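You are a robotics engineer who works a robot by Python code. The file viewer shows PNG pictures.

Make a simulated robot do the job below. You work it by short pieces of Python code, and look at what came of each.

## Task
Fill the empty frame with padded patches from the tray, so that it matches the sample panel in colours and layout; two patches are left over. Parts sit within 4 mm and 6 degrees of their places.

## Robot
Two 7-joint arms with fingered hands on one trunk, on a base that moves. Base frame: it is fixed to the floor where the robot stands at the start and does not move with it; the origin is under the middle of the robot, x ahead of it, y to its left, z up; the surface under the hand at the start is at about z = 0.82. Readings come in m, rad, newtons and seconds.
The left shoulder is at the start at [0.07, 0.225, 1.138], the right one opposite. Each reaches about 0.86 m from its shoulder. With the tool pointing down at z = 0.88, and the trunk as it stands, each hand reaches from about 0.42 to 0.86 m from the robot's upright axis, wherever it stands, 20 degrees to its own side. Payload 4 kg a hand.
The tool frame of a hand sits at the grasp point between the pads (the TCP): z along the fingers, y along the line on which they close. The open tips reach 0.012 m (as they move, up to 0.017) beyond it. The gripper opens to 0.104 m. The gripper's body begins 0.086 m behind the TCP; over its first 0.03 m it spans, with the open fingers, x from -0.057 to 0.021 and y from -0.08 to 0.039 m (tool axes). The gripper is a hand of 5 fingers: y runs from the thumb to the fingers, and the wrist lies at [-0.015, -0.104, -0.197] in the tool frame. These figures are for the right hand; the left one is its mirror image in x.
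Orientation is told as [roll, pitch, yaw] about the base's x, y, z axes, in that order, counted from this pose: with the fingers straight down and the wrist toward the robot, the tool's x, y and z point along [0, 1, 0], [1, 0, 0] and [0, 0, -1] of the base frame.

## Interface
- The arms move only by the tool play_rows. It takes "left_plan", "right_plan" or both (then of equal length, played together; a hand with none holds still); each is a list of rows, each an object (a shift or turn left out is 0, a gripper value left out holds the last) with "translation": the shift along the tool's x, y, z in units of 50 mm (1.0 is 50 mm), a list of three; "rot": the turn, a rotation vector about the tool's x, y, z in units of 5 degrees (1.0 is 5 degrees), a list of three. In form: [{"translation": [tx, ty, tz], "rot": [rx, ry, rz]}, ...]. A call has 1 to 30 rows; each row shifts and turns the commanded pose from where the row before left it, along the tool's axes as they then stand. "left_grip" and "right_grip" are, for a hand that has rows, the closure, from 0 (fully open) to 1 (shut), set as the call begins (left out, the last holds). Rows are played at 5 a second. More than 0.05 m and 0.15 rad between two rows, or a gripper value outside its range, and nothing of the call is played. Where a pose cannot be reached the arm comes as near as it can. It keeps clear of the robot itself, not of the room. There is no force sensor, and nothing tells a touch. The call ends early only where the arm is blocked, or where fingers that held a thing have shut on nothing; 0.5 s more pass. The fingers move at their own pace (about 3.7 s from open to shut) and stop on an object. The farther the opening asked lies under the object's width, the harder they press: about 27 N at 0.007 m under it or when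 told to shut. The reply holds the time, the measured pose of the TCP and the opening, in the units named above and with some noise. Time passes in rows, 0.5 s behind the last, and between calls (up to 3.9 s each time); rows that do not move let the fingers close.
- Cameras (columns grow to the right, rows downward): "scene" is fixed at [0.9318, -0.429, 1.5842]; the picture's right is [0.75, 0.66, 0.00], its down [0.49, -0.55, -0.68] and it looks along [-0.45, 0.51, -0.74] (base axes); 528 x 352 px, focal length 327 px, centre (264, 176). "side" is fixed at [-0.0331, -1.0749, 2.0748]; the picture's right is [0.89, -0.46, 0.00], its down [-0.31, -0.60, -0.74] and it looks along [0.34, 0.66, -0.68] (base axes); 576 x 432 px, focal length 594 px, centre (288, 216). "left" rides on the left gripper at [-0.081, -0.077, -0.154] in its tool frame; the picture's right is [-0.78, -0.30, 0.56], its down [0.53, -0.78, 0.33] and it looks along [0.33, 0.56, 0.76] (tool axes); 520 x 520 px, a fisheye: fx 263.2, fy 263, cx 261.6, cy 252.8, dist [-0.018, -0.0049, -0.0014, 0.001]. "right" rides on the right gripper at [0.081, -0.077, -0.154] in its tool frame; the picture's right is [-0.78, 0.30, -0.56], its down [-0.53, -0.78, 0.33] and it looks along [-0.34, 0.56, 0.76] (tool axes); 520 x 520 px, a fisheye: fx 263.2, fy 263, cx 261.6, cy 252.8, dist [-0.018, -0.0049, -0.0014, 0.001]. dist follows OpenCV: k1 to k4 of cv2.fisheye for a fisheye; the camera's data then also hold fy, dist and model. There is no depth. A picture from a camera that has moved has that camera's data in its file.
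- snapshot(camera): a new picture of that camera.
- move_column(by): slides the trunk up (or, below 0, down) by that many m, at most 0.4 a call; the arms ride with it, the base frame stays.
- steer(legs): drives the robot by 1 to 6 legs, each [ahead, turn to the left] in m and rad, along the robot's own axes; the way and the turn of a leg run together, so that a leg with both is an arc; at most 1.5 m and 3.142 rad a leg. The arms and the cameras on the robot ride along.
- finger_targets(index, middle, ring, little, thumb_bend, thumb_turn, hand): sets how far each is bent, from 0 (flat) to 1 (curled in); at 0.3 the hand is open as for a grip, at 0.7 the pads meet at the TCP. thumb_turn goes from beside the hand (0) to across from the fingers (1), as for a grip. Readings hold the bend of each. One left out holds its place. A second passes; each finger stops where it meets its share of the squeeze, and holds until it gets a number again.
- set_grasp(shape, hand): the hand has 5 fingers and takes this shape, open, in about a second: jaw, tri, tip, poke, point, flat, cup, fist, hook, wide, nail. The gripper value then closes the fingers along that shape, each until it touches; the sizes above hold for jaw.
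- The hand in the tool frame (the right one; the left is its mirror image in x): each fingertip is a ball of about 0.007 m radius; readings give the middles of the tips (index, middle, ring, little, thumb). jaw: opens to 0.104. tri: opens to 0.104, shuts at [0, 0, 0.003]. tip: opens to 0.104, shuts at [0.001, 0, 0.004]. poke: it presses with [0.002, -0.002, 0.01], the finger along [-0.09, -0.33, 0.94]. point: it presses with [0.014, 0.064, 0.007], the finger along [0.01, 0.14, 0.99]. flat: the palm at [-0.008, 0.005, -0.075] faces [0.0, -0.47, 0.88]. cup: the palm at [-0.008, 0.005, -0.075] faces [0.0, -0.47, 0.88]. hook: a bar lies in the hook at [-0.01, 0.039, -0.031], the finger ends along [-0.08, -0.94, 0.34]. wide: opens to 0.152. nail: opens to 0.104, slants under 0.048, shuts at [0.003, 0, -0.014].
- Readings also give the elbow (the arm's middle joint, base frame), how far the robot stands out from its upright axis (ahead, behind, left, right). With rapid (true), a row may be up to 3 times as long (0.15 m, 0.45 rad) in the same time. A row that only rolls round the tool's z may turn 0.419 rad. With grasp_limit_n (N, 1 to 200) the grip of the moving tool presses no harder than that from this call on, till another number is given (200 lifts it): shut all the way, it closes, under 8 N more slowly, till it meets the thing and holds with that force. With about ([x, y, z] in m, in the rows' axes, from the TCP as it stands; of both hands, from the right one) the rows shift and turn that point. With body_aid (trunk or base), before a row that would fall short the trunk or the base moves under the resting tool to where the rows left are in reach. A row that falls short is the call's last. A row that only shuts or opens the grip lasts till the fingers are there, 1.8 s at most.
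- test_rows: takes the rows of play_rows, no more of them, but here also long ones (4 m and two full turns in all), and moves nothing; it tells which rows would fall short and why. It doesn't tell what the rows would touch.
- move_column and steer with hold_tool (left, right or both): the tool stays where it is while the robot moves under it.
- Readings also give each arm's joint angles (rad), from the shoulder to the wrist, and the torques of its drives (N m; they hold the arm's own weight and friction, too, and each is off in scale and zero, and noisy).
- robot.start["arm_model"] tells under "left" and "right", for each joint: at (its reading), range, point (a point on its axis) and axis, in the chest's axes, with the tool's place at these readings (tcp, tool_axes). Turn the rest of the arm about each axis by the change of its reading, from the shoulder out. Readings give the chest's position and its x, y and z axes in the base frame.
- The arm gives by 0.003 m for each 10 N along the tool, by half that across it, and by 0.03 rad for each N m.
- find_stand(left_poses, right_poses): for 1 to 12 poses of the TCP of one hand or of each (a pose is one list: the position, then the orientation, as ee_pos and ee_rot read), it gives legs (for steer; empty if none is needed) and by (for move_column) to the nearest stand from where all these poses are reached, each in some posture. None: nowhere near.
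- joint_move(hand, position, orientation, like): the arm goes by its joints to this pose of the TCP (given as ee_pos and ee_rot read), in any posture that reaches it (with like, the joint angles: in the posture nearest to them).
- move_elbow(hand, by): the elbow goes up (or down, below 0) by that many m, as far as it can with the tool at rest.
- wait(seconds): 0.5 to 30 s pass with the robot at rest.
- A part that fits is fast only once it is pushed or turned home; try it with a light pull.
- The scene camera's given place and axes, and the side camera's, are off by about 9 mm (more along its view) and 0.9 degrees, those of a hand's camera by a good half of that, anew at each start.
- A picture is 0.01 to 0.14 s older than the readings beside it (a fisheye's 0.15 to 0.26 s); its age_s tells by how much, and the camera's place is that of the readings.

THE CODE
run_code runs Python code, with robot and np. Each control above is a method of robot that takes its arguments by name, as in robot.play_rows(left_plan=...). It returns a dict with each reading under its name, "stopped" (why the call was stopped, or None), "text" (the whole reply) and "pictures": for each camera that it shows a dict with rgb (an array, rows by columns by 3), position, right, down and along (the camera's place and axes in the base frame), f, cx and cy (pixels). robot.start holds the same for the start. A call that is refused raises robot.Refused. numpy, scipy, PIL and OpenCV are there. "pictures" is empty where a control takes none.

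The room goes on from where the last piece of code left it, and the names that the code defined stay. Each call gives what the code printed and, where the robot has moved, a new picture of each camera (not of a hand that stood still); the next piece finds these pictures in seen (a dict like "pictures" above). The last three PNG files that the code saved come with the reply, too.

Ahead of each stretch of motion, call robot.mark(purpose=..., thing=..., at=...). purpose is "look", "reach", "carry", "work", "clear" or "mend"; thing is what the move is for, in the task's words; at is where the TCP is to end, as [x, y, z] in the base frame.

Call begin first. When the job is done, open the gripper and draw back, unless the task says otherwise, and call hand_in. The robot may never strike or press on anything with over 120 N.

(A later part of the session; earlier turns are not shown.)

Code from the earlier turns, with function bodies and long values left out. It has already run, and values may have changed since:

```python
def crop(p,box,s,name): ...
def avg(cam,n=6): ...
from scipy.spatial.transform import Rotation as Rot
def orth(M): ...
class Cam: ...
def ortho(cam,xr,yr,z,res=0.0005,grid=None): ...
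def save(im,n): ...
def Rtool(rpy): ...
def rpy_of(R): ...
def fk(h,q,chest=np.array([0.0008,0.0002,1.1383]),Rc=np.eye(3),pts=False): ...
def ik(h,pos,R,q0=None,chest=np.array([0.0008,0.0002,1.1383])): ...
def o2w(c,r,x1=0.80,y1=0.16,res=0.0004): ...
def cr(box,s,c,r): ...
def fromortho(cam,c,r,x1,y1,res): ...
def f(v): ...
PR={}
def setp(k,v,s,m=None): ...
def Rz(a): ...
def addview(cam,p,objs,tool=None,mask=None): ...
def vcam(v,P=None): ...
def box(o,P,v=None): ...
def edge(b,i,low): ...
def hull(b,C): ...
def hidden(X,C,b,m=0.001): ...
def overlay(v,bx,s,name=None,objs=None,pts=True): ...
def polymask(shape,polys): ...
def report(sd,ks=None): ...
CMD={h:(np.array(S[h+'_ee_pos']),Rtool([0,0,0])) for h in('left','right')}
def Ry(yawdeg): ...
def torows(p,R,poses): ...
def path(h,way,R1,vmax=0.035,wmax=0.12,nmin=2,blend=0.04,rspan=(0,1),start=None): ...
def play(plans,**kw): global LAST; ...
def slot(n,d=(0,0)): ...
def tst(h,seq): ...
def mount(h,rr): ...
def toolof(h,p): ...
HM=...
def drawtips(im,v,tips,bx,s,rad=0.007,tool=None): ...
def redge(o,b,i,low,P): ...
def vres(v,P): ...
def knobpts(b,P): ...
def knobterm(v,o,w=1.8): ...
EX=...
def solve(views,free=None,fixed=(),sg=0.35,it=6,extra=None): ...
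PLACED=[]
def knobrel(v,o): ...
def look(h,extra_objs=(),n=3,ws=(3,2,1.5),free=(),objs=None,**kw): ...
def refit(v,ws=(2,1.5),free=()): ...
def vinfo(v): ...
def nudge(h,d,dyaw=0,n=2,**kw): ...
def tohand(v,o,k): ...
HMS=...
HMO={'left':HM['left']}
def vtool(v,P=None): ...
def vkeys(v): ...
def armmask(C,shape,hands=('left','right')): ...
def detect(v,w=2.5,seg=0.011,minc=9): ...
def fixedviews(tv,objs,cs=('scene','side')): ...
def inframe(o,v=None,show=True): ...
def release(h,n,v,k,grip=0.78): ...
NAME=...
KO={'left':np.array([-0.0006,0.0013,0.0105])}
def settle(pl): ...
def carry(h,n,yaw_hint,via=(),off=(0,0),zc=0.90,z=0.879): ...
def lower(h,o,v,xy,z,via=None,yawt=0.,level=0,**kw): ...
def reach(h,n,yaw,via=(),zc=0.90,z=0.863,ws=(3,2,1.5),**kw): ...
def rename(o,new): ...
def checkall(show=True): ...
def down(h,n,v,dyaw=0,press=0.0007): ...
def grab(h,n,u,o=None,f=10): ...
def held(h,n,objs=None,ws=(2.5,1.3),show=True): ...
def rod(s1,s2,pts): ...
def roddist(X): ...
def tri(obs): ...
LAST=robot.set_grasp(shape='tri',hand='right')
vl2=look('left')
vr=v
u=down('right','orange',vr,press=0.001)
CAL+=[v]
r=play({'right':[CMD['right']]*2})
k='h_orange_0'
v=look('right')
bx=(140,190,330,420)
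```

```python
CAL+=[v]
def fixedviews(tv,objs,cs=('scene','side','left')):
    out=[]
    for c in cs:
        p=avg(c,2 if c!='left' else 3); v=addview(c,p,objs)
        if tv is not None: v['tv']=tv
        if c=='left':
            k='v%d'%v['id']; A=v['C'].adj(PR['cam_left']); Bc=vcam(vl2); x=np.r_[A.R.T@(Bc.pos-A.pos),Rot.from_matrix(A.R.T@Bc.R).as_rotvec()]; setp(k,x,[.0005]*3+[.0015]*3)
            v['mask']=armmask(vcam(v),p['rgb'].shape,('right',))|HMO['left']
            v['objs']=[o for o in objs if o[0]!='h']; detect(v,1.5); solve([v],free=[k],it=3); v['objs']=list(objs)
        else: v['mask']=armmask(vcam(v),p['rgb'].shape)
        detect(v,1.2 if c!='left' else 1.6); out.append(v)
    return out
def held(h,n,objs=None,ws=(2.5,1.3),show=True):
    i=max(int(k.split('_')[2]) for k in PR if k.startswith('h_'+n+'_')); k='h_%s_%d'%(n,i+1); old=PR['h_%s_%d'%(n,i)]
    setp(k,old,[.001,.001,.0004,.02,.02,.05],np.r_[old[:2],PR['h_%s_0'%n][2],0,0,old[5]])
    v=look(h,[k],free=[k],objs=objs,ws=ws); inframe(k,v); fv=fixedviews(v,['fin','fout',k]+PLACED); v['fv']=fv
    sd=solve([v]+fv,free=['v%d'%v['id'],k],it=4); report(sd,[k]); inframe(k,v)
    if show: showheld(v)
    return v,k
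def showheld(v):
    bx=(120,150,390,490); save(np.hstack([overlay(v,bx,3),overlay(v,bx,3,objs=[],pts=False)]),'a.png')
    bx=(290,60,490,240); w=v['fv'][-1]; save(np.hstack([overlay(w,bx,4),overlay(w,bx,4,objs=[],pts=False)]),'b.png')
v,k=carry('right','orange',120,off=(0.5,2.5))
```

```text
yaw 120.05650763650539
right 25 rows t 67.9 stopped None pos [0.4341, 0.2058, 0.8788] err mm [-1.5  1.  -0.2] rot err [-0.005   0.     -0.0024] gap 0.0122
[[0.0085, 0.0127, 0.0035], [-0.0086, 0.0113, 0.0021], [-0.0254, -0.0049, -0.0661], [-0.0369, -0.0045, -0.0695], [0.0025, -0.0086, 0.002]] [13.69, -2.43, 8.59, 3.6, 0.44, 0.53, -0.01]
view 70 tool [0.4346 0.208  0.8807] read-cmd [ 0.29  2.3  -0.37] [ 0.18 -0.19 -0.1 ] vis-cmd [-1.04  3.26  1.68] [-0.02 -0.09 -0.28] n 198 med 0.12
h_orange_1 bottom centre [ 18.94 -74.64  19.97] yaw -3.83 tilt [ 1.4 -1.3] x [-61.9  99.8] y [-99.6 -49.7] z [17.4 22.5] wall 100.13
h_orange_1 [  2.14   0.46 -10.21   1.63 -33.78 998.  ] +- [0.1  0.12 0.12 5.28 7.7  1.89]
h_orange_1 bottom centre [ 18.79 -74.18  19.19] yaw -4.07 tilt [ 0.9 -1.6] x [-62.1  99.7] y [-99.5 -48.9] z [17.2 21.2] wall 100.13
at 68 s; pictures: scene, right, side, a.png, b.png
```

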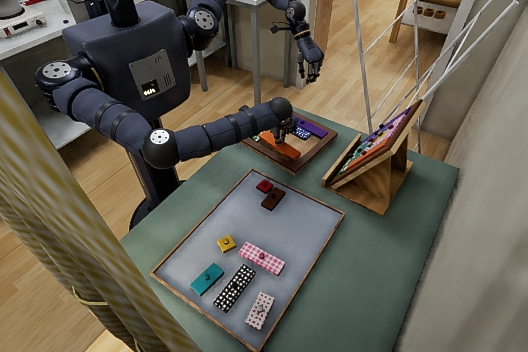

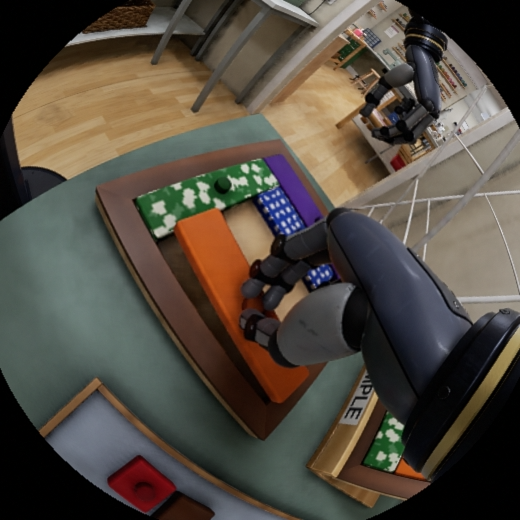

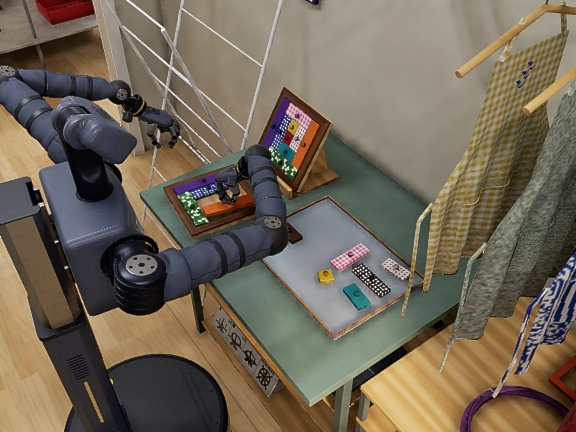

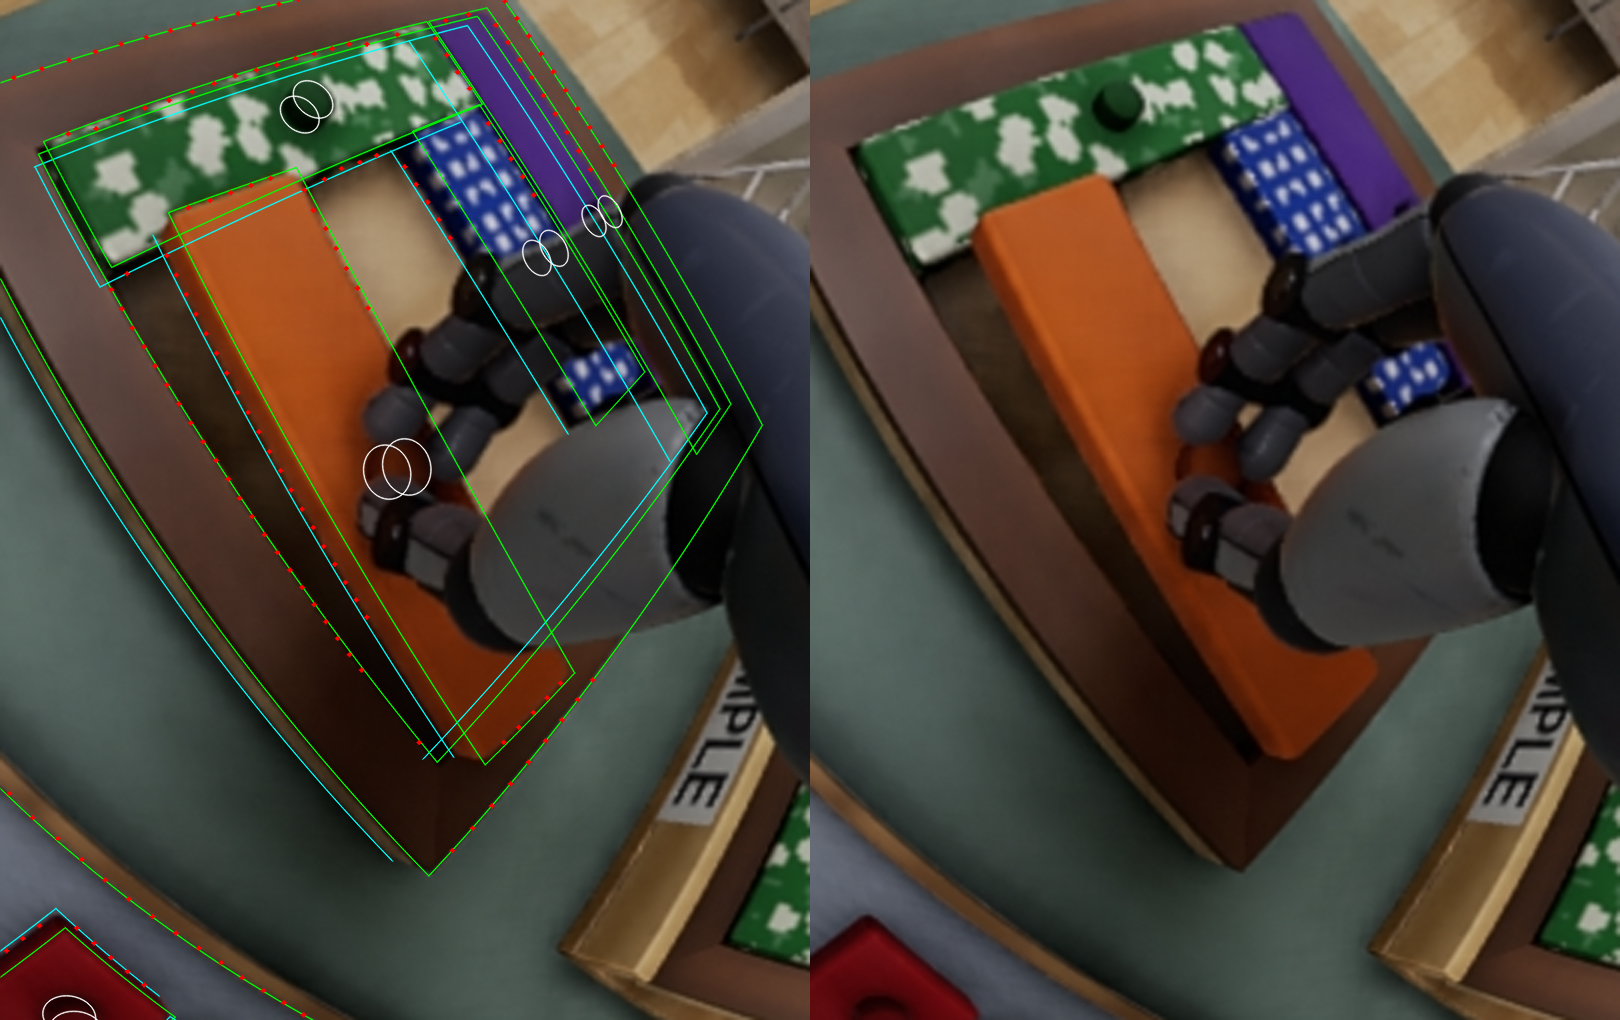

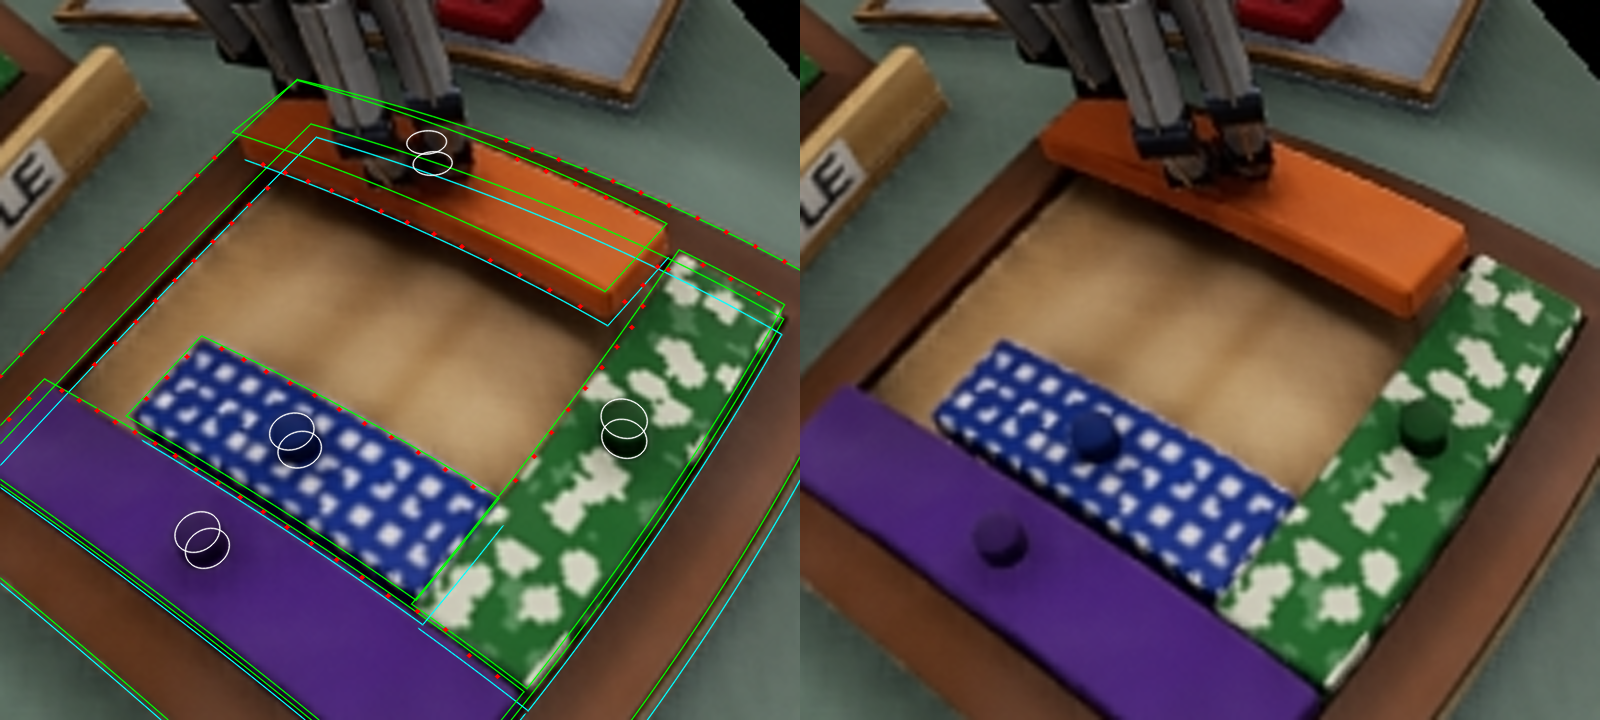

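```python
CAL+=[v]+v['fv']; sd=solve(CAL,it=3,extra=EX); report(sd,['geo','frame','cam_right',k]); inframe(k,v); [inframe(o) for o in PLACED]
r=lower('right',k,v,(20.6,-78.3),10.5,via=18,level=0.7)
v,k=held('right','orange')
```

```text
geo [ 40.05   0.67  13.89 827.21   2.81] +- [0.04 0.05 0.12 0.36 0.12]
frame [413.   283.78  18.36 844.61 200.42 251.06   7.24  12.  ] +- [0.35 0.35 0.92 0.34 0.19 0.25 0.11 6.  ]
cam_right [ 2.53 -3.2   5.06  2.31 10.82 -4.48] +- [0.45 0.44 0.37 1.48 1.47 1.56]
h_orange_1 [  2.47   0.11  -9.61   3.3  -33.93 997.83] +- [0.5  0.5  0.24 5.49 7.75 2.51]
h_orange_1 bottom centre [ 18.8  -74.12  19.16] yaw -4.00 tilt [ 1.  -1.7] x [-62.1  99.7] y [-99.3 -48.9] z [17.1 21.3] wall 100.21
f_green bottom centre [-80.47 -20.19   0.  ] yaw 0.05 tilt [0. 0.] x [-100.2  -60.7] y [-100.    59.6] z [0. 0.] wall 100.21
f_purple bottom centre [-0.26 80.28  0.  ] yaw -0.07 tilt [0. 0.] x [-100.1   99.5] y [ 60.5 100.1] z [0. 0.] wall 100.21
f_blue bottom centre [-1.45 38.19  0.  ] yaw -0.10 tilt [0. 0.] x [-61.2  58.3] y [18.4 58. ] z [0. 0.] wall 100.21
move [ 1.72 -3.57 -8.6 ] yaw 4.00
right 4 rows t 68.8 stopped None pos [0.4373, 0.2, 0.8713] err mm [-0.  -1.2  0.9] rot err [-0.0033 -0.0019 -0.0002] gap 0.0122
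[13.96, -3.49, 8.1, 3.08, 0.5, 0.49, -0.02]
view 74 tool [0.437  0.2024 0.8727] read-cmd [ 1.78 -0.27  2.2 ] [ 0.14 -0.16  0.07] vis-cmd [-0.33  1.15  2.31] [ 0.15 -0.08 -0.  ] n 204 med 0.1
h_orange_2 bottom centre [ 21.12 -79.87  12.12] yaw -0.03 tilt [ 1.  -0.7] x [-58.6 100.9] y [-99.6 -60.1] z [10.4 13.8] wall 100.21
h_orange_2 [  2.52   0.11  -9.51   4.82 -42.6  991.23] +- [0.09 0.12 0.11 5.26 7.52 1.46]
h_orange_2 bottom centre [ 20.99 -79.73  11.86] yaw -0.20 tilt [ 0.7 -0.9] x [-58.8 100.8] y [-99.7 -59.8] z [10.6 13.2] wall 100.21
at 69 s; pictures: scene, right, side, a.png, b.png
```

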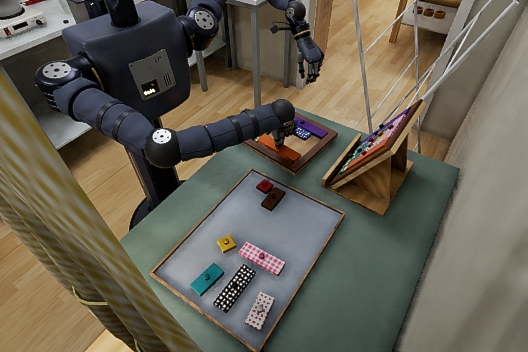

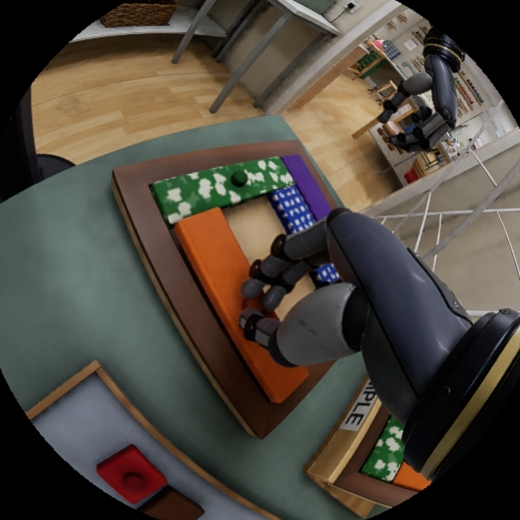

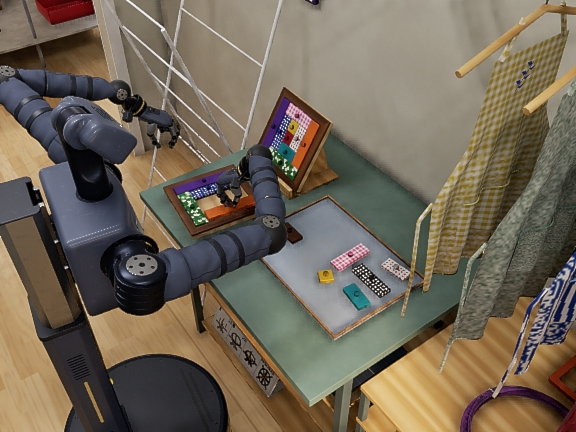

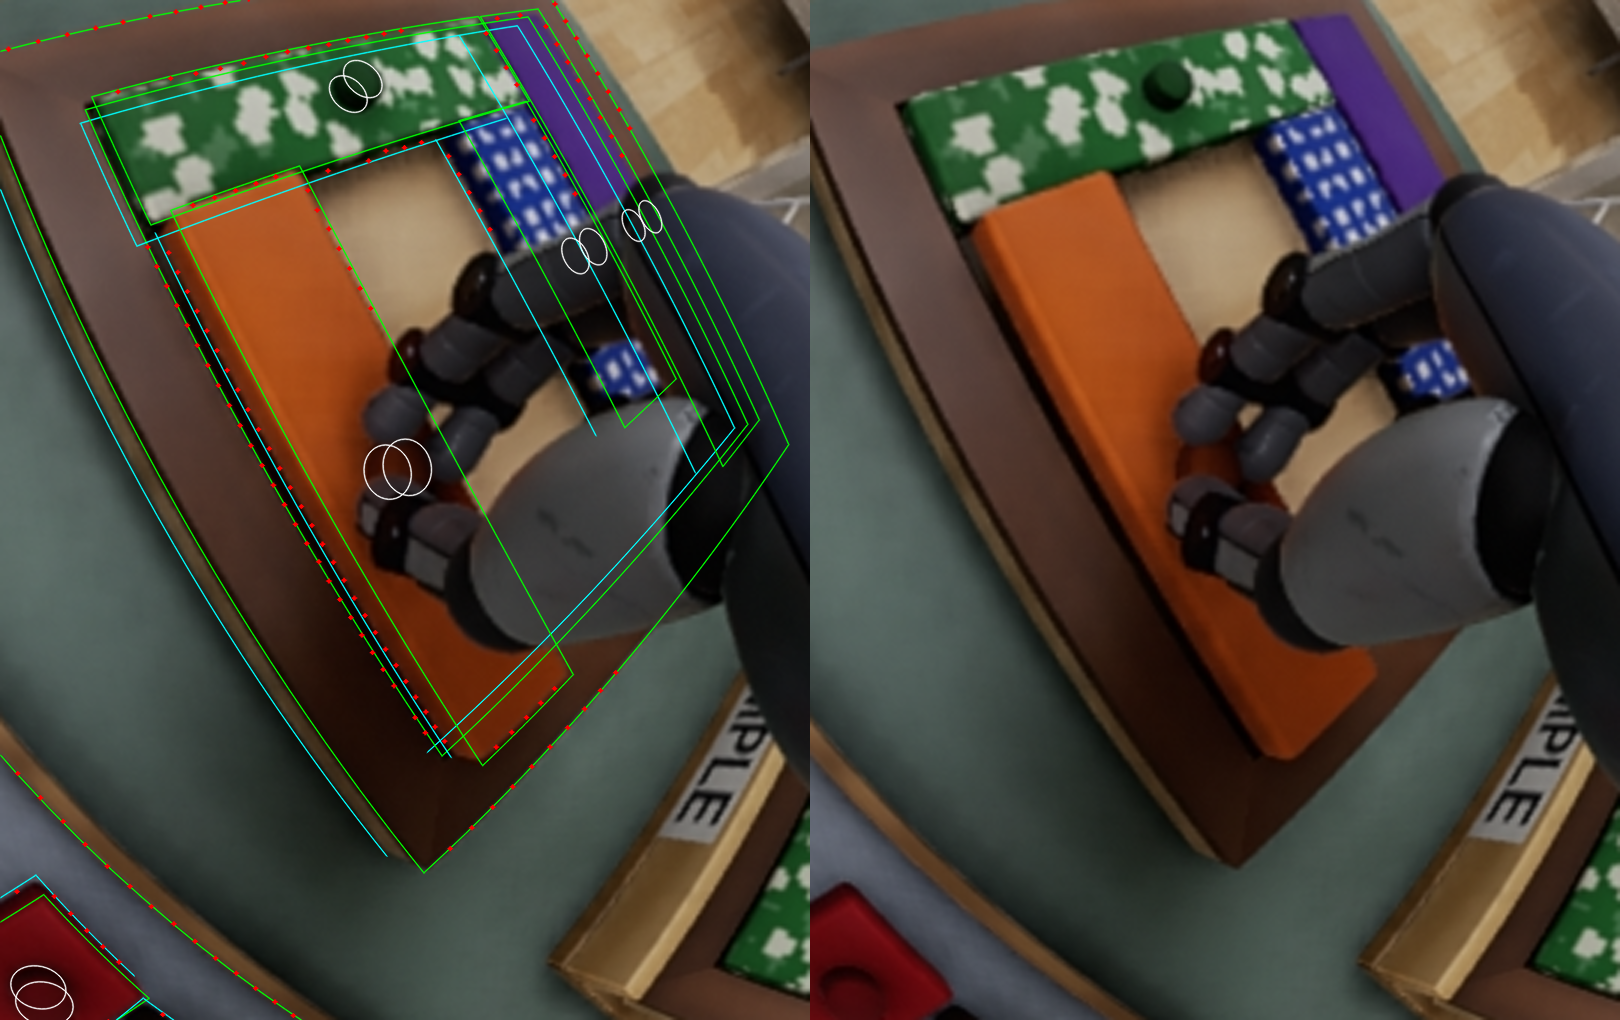

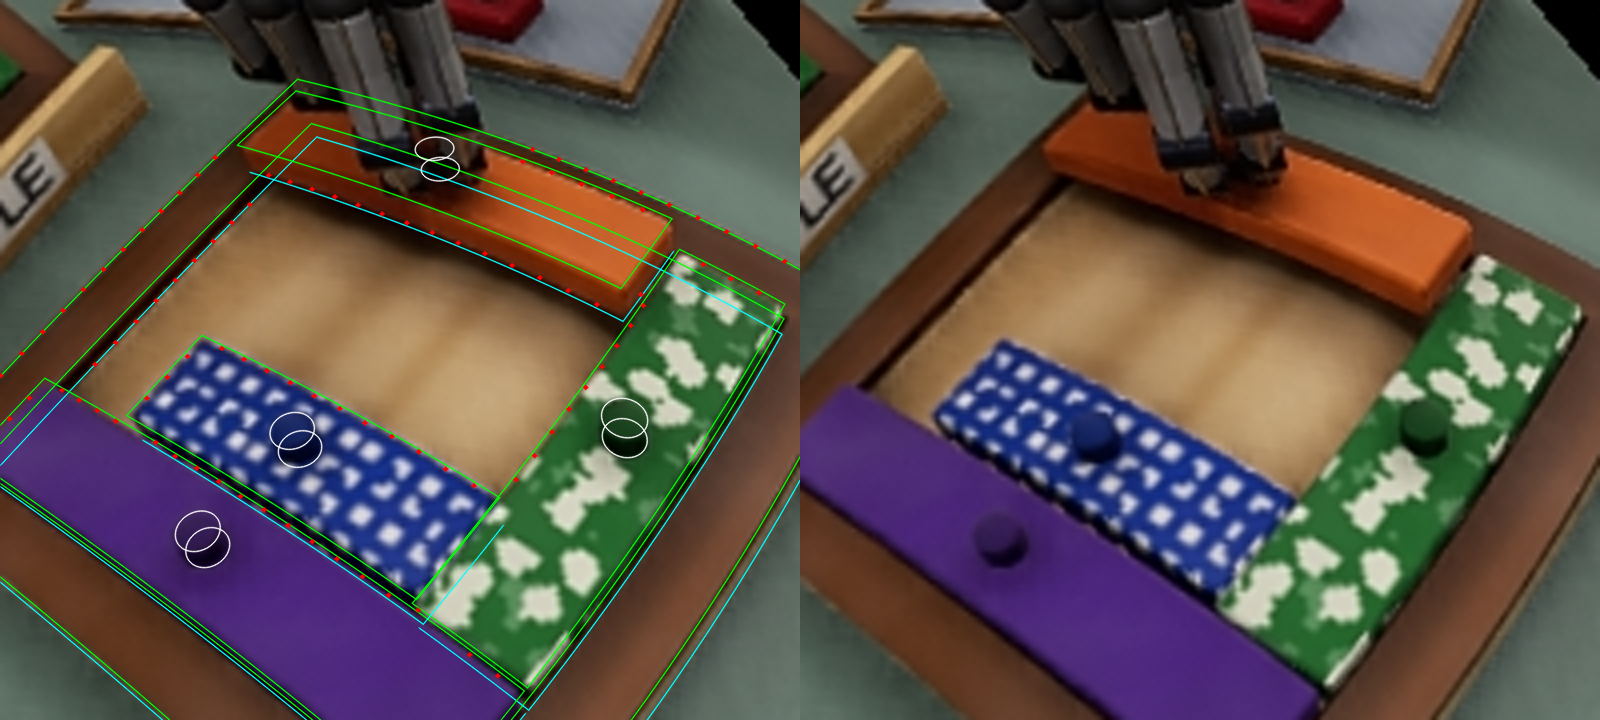

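```python
r=lower('right',k,v,(19.3,-79.0),3.5,via=10.0,level=0.5)
v,k=held('right','orange')
```

```text
move [-1.85  0.89 -8.33] yaw 0.20
right 4 rows t 69.9 stopped None pos [0.435, 0.2023, 0.8626] err mm [-0.5  0.2  0.5] rot err [-0.0045  0.     -0.0036] gap 0.0117
[14.02, -3.07, 8.02, 3.64, 0.55, 0.4, 0.0]
view 78 tool [0.4358 0.2027 0.862 ] read-cmd [0.82 0.54 1.38] [ 0.25 -0.16 -0.06] vis-cmd [ 0.29  0.63 -0.1 ] [ 0.2  -0.05 -0.22] n 159 med 0.14
h_orange_3 bottom centre [ 19.29 -79.     1.16] yaw -0.67 tilt [-0.5  0.7] x [-60.7  99.3] y [-99.6 -58.4] z [0.2 2.2] wall 100.21
h_orange_3 [  2.99  -0.46  -9.51  19.98 -26.64 996.29] +- [ 0.33  0.28  0.23  7.58 10.75  3.92]
h_orange_3 bottom centre [ 20.08 -79.09   1.1 ] yaw 0.04 tilt [0.6 0.7] x [-59.7  99.9] y [-98.8 -59.3] z [-0.   2.2] wall 100.21
at 70 s; pictures: scene, right, side, a.png, b.png
```

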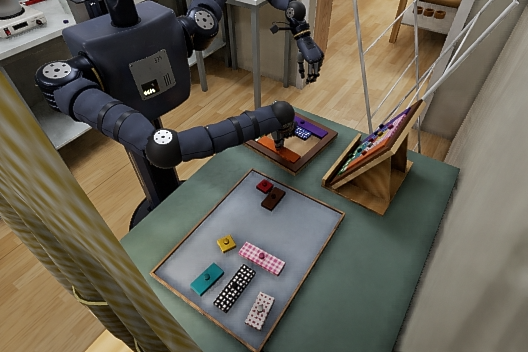

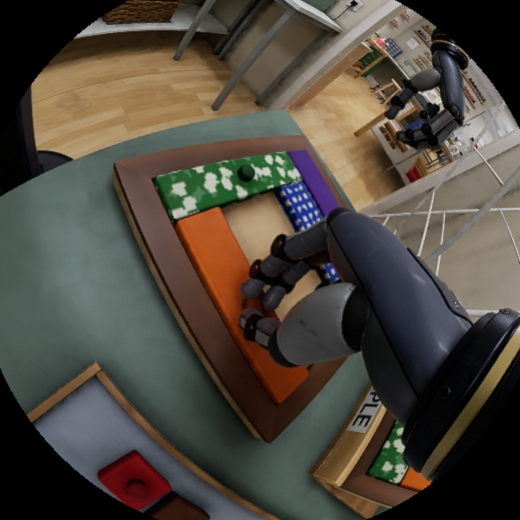

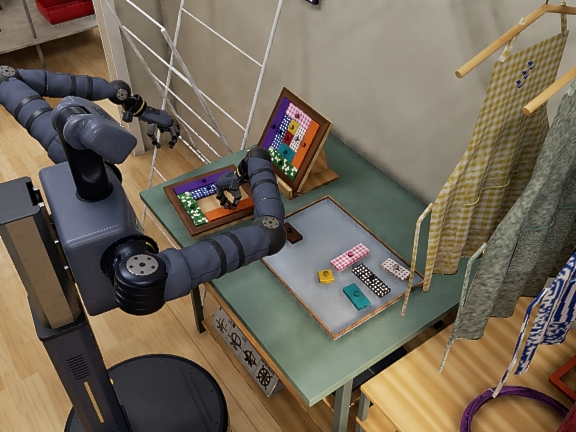

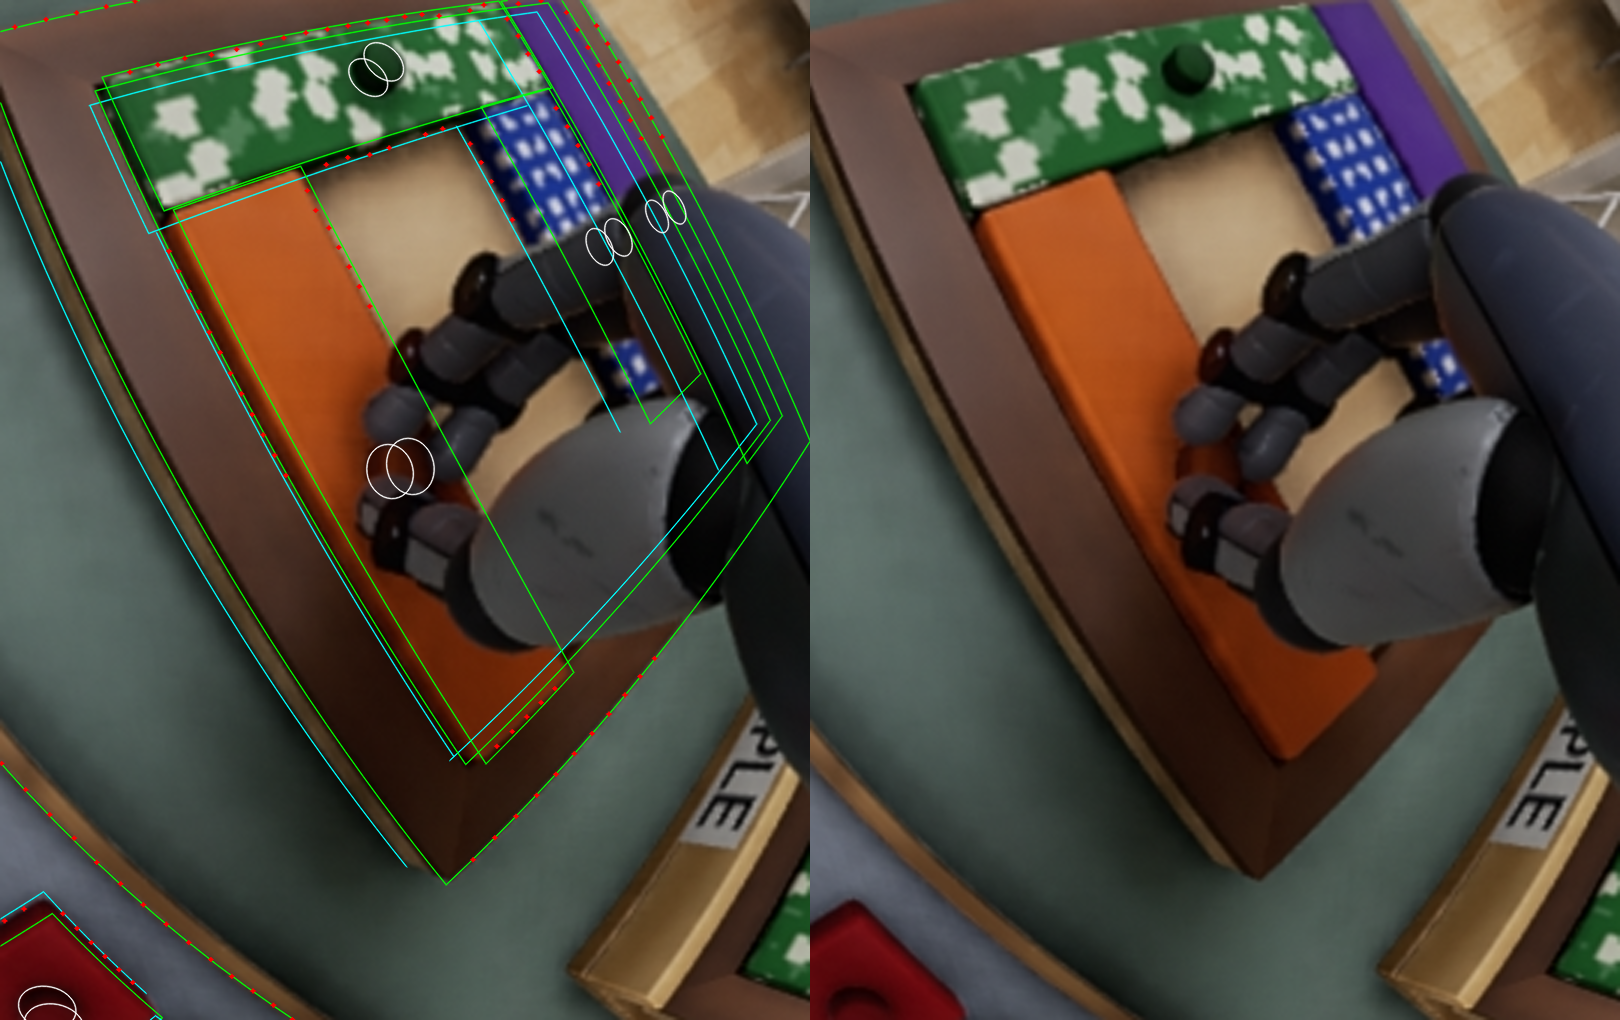

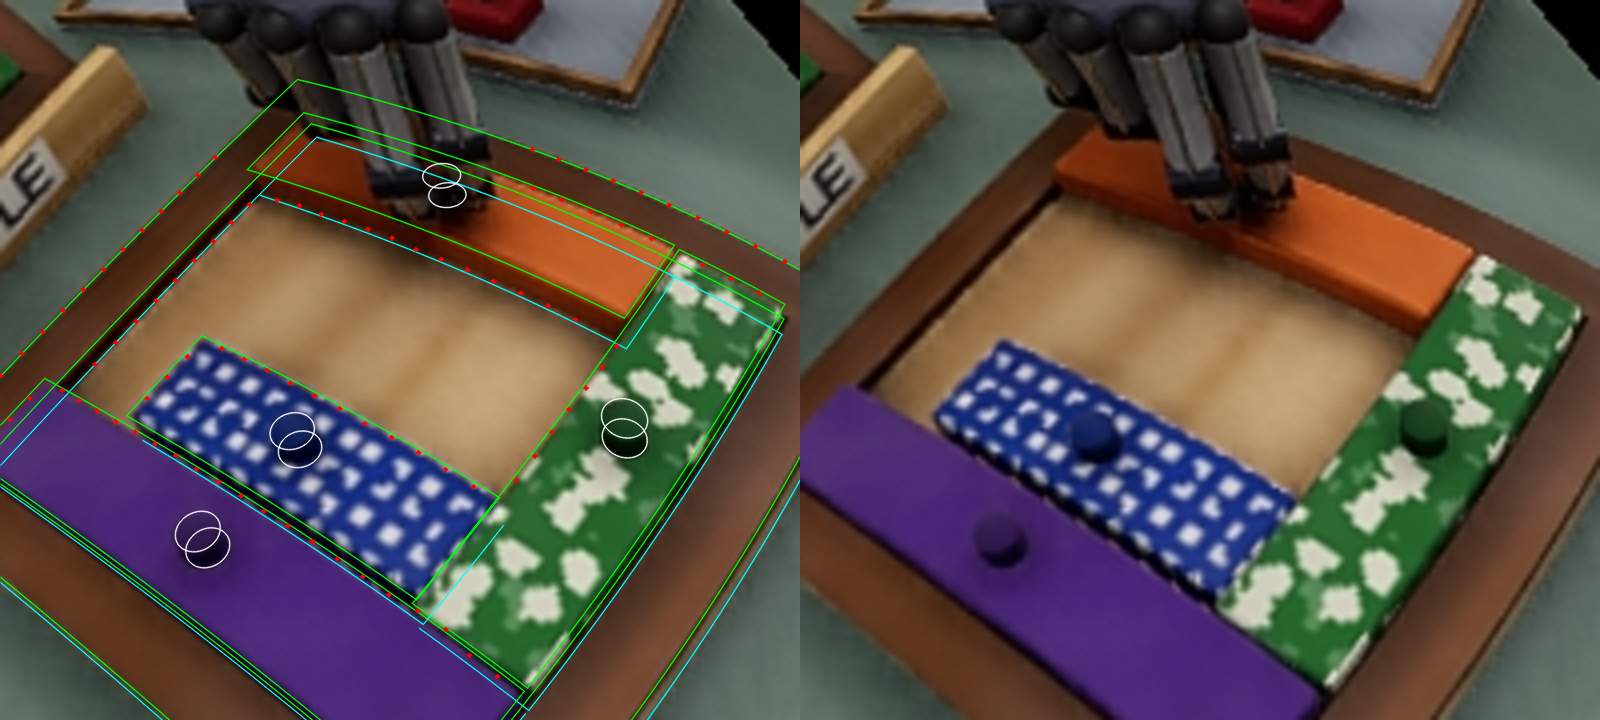

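```python
r=lower('right',k,v,(20.0,-81.8),0.8)
v,k=held('right','orange')
```

```text
move [-0.04 -2.71 -0.3 ] yaw -0.04
right 3 rows t 70.7 stopped None pos [0.4358, 0.2005, 0.8626] err mm [0.4 1.1 0.8] rot err [-0.0065 -0.005  -0.0049] gap 0.0111
[12.84, -1.17, 6.41, 3.84, 0.41, -0.55, 0.03]
view 82 tool [0.4356 0.2015 0.8622] read-cmd [0.64 2.02 1.2 ] [ 0.46 -0.25 -0.2 ] vis-cmd [0.13 2.11 0.41] [ 0.36 -0.08 -0.3 ] n 154 med 0.13
h_orange_4 bottom centre [ 19.22 -79.8    1.32] yaw -0.93 tilt [-0.6  0.6] x [-60.8  99.3] y [-100.8  -58.8] z [0.3 2.4] wall 100.21
h_orange_4 [  3.51  -0.31  -9.45   6.25 -30.22 991.68] +- [ 0.33  0.32  0.23  7.61 10.97  4.69]
h_orange_4 bottom centre [ 19.6  -79.75   1.37] yaw -0.33 tilt [ 0. -0.] x [-60.3  99.5] y [-99.9 -59.6] z [1.3 1.4] wall 100.21
at 71 s; pictures: scene, side, a.png, b.png
```

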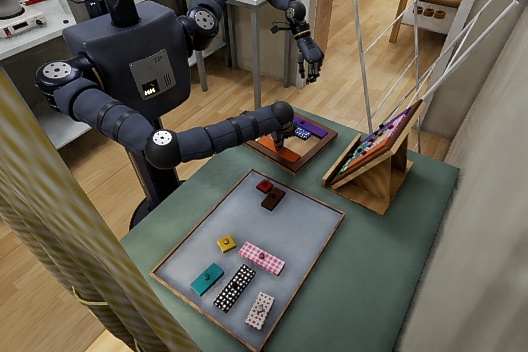

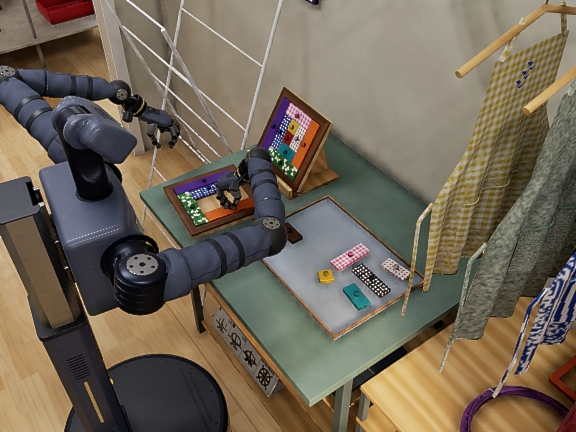

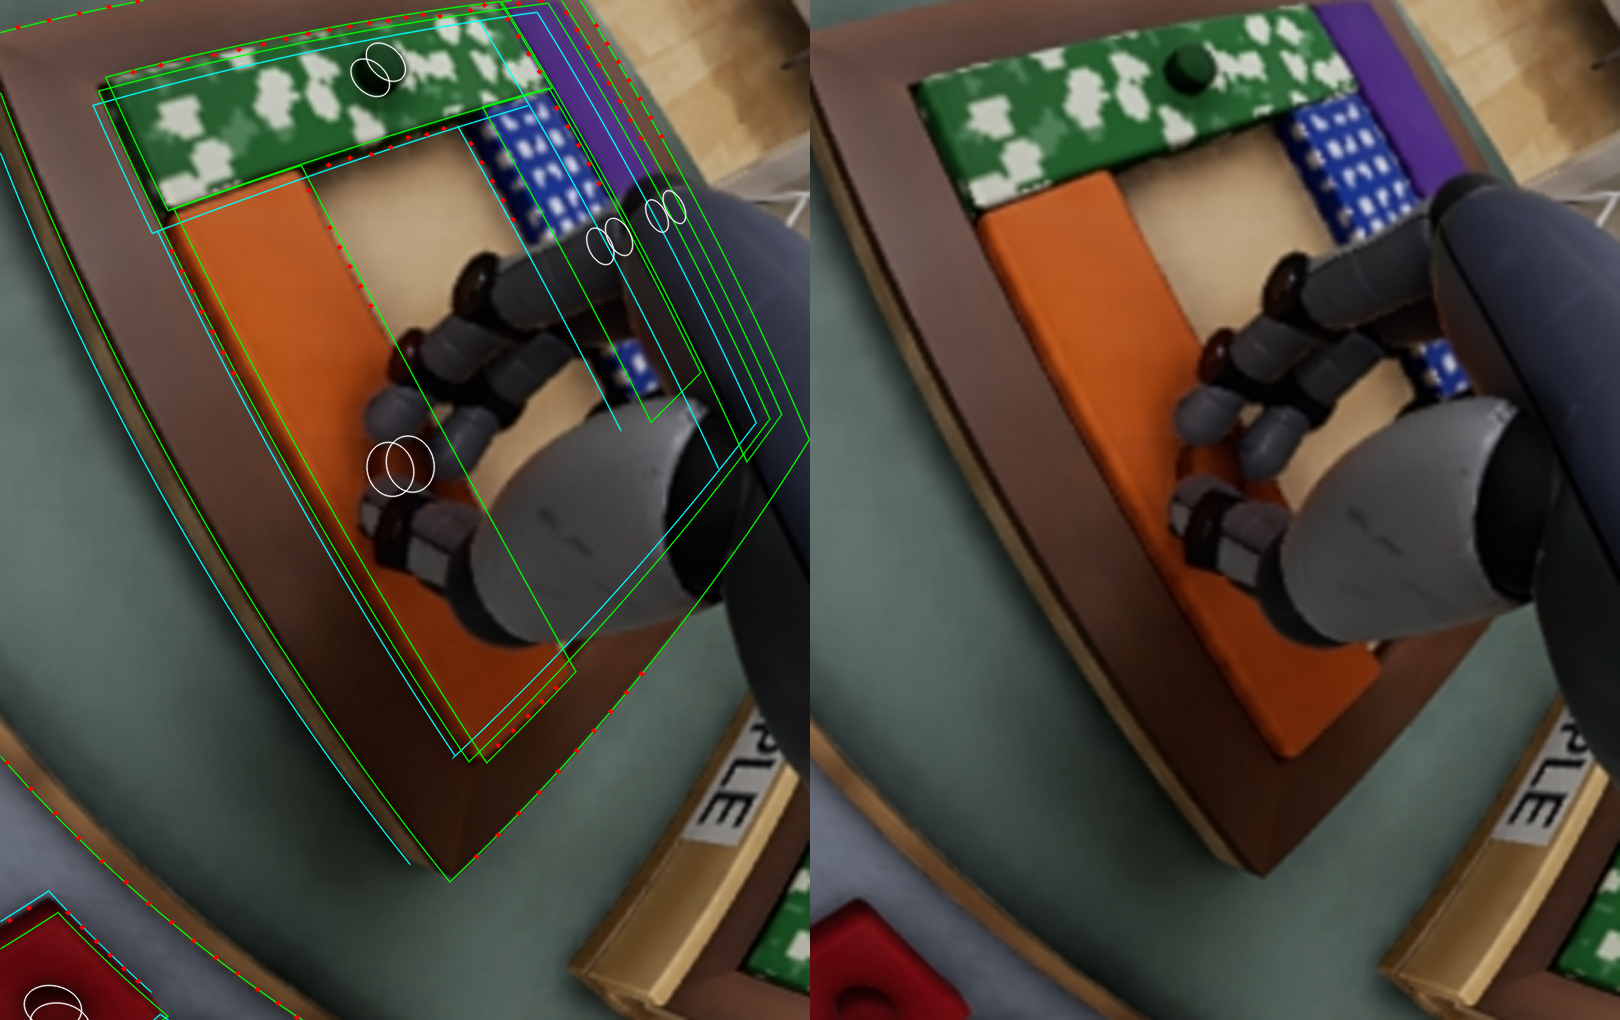

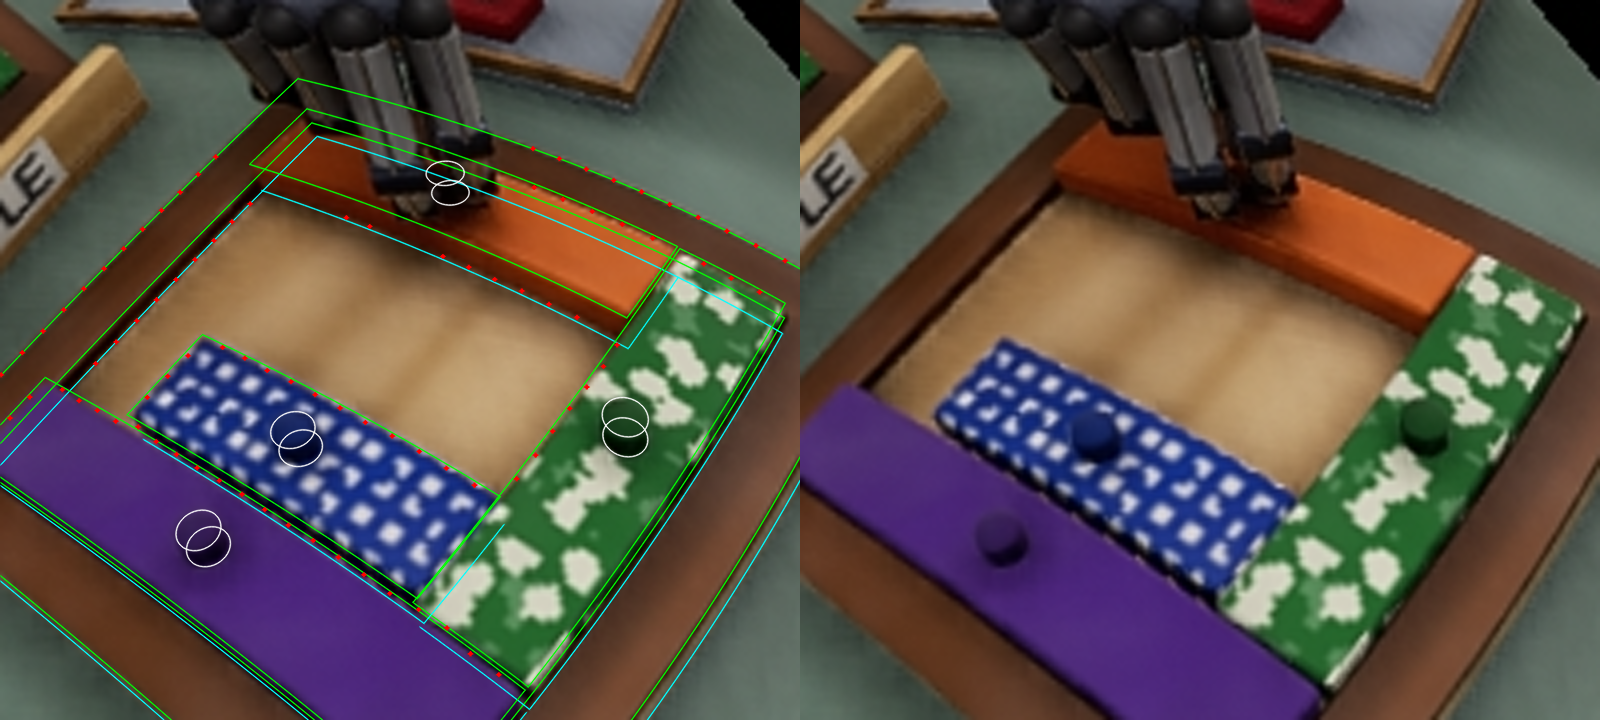

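```python
def path(h,way,R1,vmax=0.035,wmax=0.135,nmin=2,blend=0.04,rspan=(0,1),start=None):
    p0,Ra=start or CMD[h]; W=[p0]+[np.array(w,float) for w in way]; pts=[W[0]]
    for a,b,c in zip(W[:-2],W[1:-1],W[2:]):
        la,lc=np.linalg.norm(a-b),np.linalg.norm(c-b); s=b+(a-b)*min(blend/la,.5); e=b+(c-b)*min(blend/lc,.5)
        pts+=[(1-t)**2*s+2*t*(1-t)*b+t*t*e for t in np.linspace(0,1,12)]
    pts=np.array(pts+[W[-1]]); L=np.r_[0,np.cumsum(np.linalg.norm(np.diff(pts,axis=0),axis=1)+1e-12)]
    rv=Rot.from_matrix(R1@Ra.T).as_rotvec()
    for n in range(nmin,28):
        i=np.arange(n)+.5; w=np.sin(np.pi/2*np.minimum(np.minimum(i,n-i)/min(n/2,5),1)); s=np.r_[0,np.cumsum(w)/w.sum()]; u=np.clip((s-rspan[0])/(rspan[1]-rspan[0]),0,1)
        if np.diff(s).max()*L[-1]<=vmax and np.diff(u).max()*np.linalg.norm(rv)<=wmax: break
    return [(np.array([np.interp(a*L[-1],L,pts[:,k]) for k in range(3)]),Rot.from_rotvec(rv*b).as_matrix()@Ra) for a,b in zip(s[1:],u[1:])]
def reach(h,n,yaw,via=(),zc=0.90,z=0.863,ws=(3,2,1.5),**kw):
    a,Ra=CMD[h]; b=PR['t_'+n][:2]-(Ry(yaw)@KO[h])[:2]-[.001,0]
    robot.mark(purpose='reach',thing=NAME[n],at=[float(b[0]),float(b[1]),0.851])
    up=[(a+[0,0,.003],Ra),(a+[0,0,.010],Ra)]
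    pl=up+path(h,[np.r_[a[:2],zc]]+[np.r_[w,zc] for w in via]+[np.r_[b,zc],np.r_[b,z]],Ry(yaw),vmax=.04,blend=.025 if not via else .08,rspan=(.03,.93),start=up[-1])
    r=play({h:settle(pl)},**kw); print(r[h+'_joint torques'])
    v=look(h,ws=ws); print('knob',knobrel(v,'t_'+n))
    bx=(120,150,390,490); overlay(v,bx,2,'a.png'); return v
def survey(free):
    fv=checkall(False); w=fv[-1]
    for o in free: setp(o,PR[o],[.002,.002,.03])
    for ww in(1.8,1.2):
        detect(w,ww); sd=solve(fv,free=['v%d'%w['id']]+list(free),it=4)
    for o in free: inframe(o)
    bx=(280,75,500,275); save(np.hstack([overlay(w,bx,4),overlay(w,bx,4,objs=[],pts=False)]),'b.png'); return fv
u=release('right','orange',v,k,0.72)
v=reach('right','pink',-10,right_grip=0.72)
fv=survey(['f_orange'])
```

```text
right 1 rows t 72.2 stopped None pos [0.4352, 0.1985, 0.8622] err mm [-0.2 -0.9  0.4] rot err [-0.0035 -0.002  -0.0029] gap 0.0299
view 86 tool [0.4346 0.1992 0.8614] read-cmd [ 0.51 -0.02  0.7 ] [ 0.27 -0.16 -0.05] vis-cmd [-0.81 -0.15 -0.32] [ 0.35  0.02 -0.17] n 153 med 0.12
f_orange bottom centre [ 19.41 -79.33   0.  ] yaw 0.35 tilt [0. 0.] x [-60.5  99.3] y [-99.5 -59.2] z [0. 0.] wall 100.21
right 26 rows t 77.6 stopped None pos [0.6599, -0.1297, 0.8638] err mm [ 0.5 -0.8  0.8] rot err [0.     0.004  0.0005] gap 0.0297
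[15.12, -0.5, 8.45, 1.03, -0.42, 0.28, 0.03]
view 87 tool [ 0.6612 -0.1298  0.8634] read-cmd [ 0.24 -0.39  0.14] [0.05 0.17 0.15] vis-cmd [ 1.84 -0.94  0.39] [0.22 0.11 0.12] n 143 med 0.13
knob [ 0.0012 -0.0003  0.0223]
scene fin:5/0.10 fout:23/0.09 tin:54/0.12 t_pink:3/0.09 t_yellow:6/0.26 t_red:0/9.00 t_white:8/0.17 t_teal:16/0.10 t_brown:12/0.10 t_black:18/0.24 f_green:7/0.11 f_purple:9/0.08 f_blue:8/0.05 f_orange:6/0.21
side fin:3/0.04 fout:25/0.06 tin:43/0.04 t_pink:7/0.19 t_yellow:1/0.22 t_red:3/0.14 t_white:8/0.20 t_teal:12/0.02 t_brown:2/0.11 t_black:14/0.17 f_green:7/0.09 f_purple:10/0.22 f_blue:7/0.05 f_orange:7/0.10
left fin:9/0.05 fout:41/0.04 tin:23/0.14 t_pink:5/0.54 t_yellow:0/9.00 t_red:3/0.17 t_white:0/9.00 t_teal:0/9.00 t_brown:5/0.27 t_black:0/9.00 f_green:13/0.15 f_purple:23/0.18 f_blue:14/0.09 f_orange:25/0.24
f_orange bottom centre [ 19.32 -79.96   0.  ] yaw 0.04 tilt [0. 0.] x [-60.5  99.1] y [-99.7 -60.2] z [0. 0.] wall 100.21
at 78 s; pictures: scene, right, side, a.png, b.png
```

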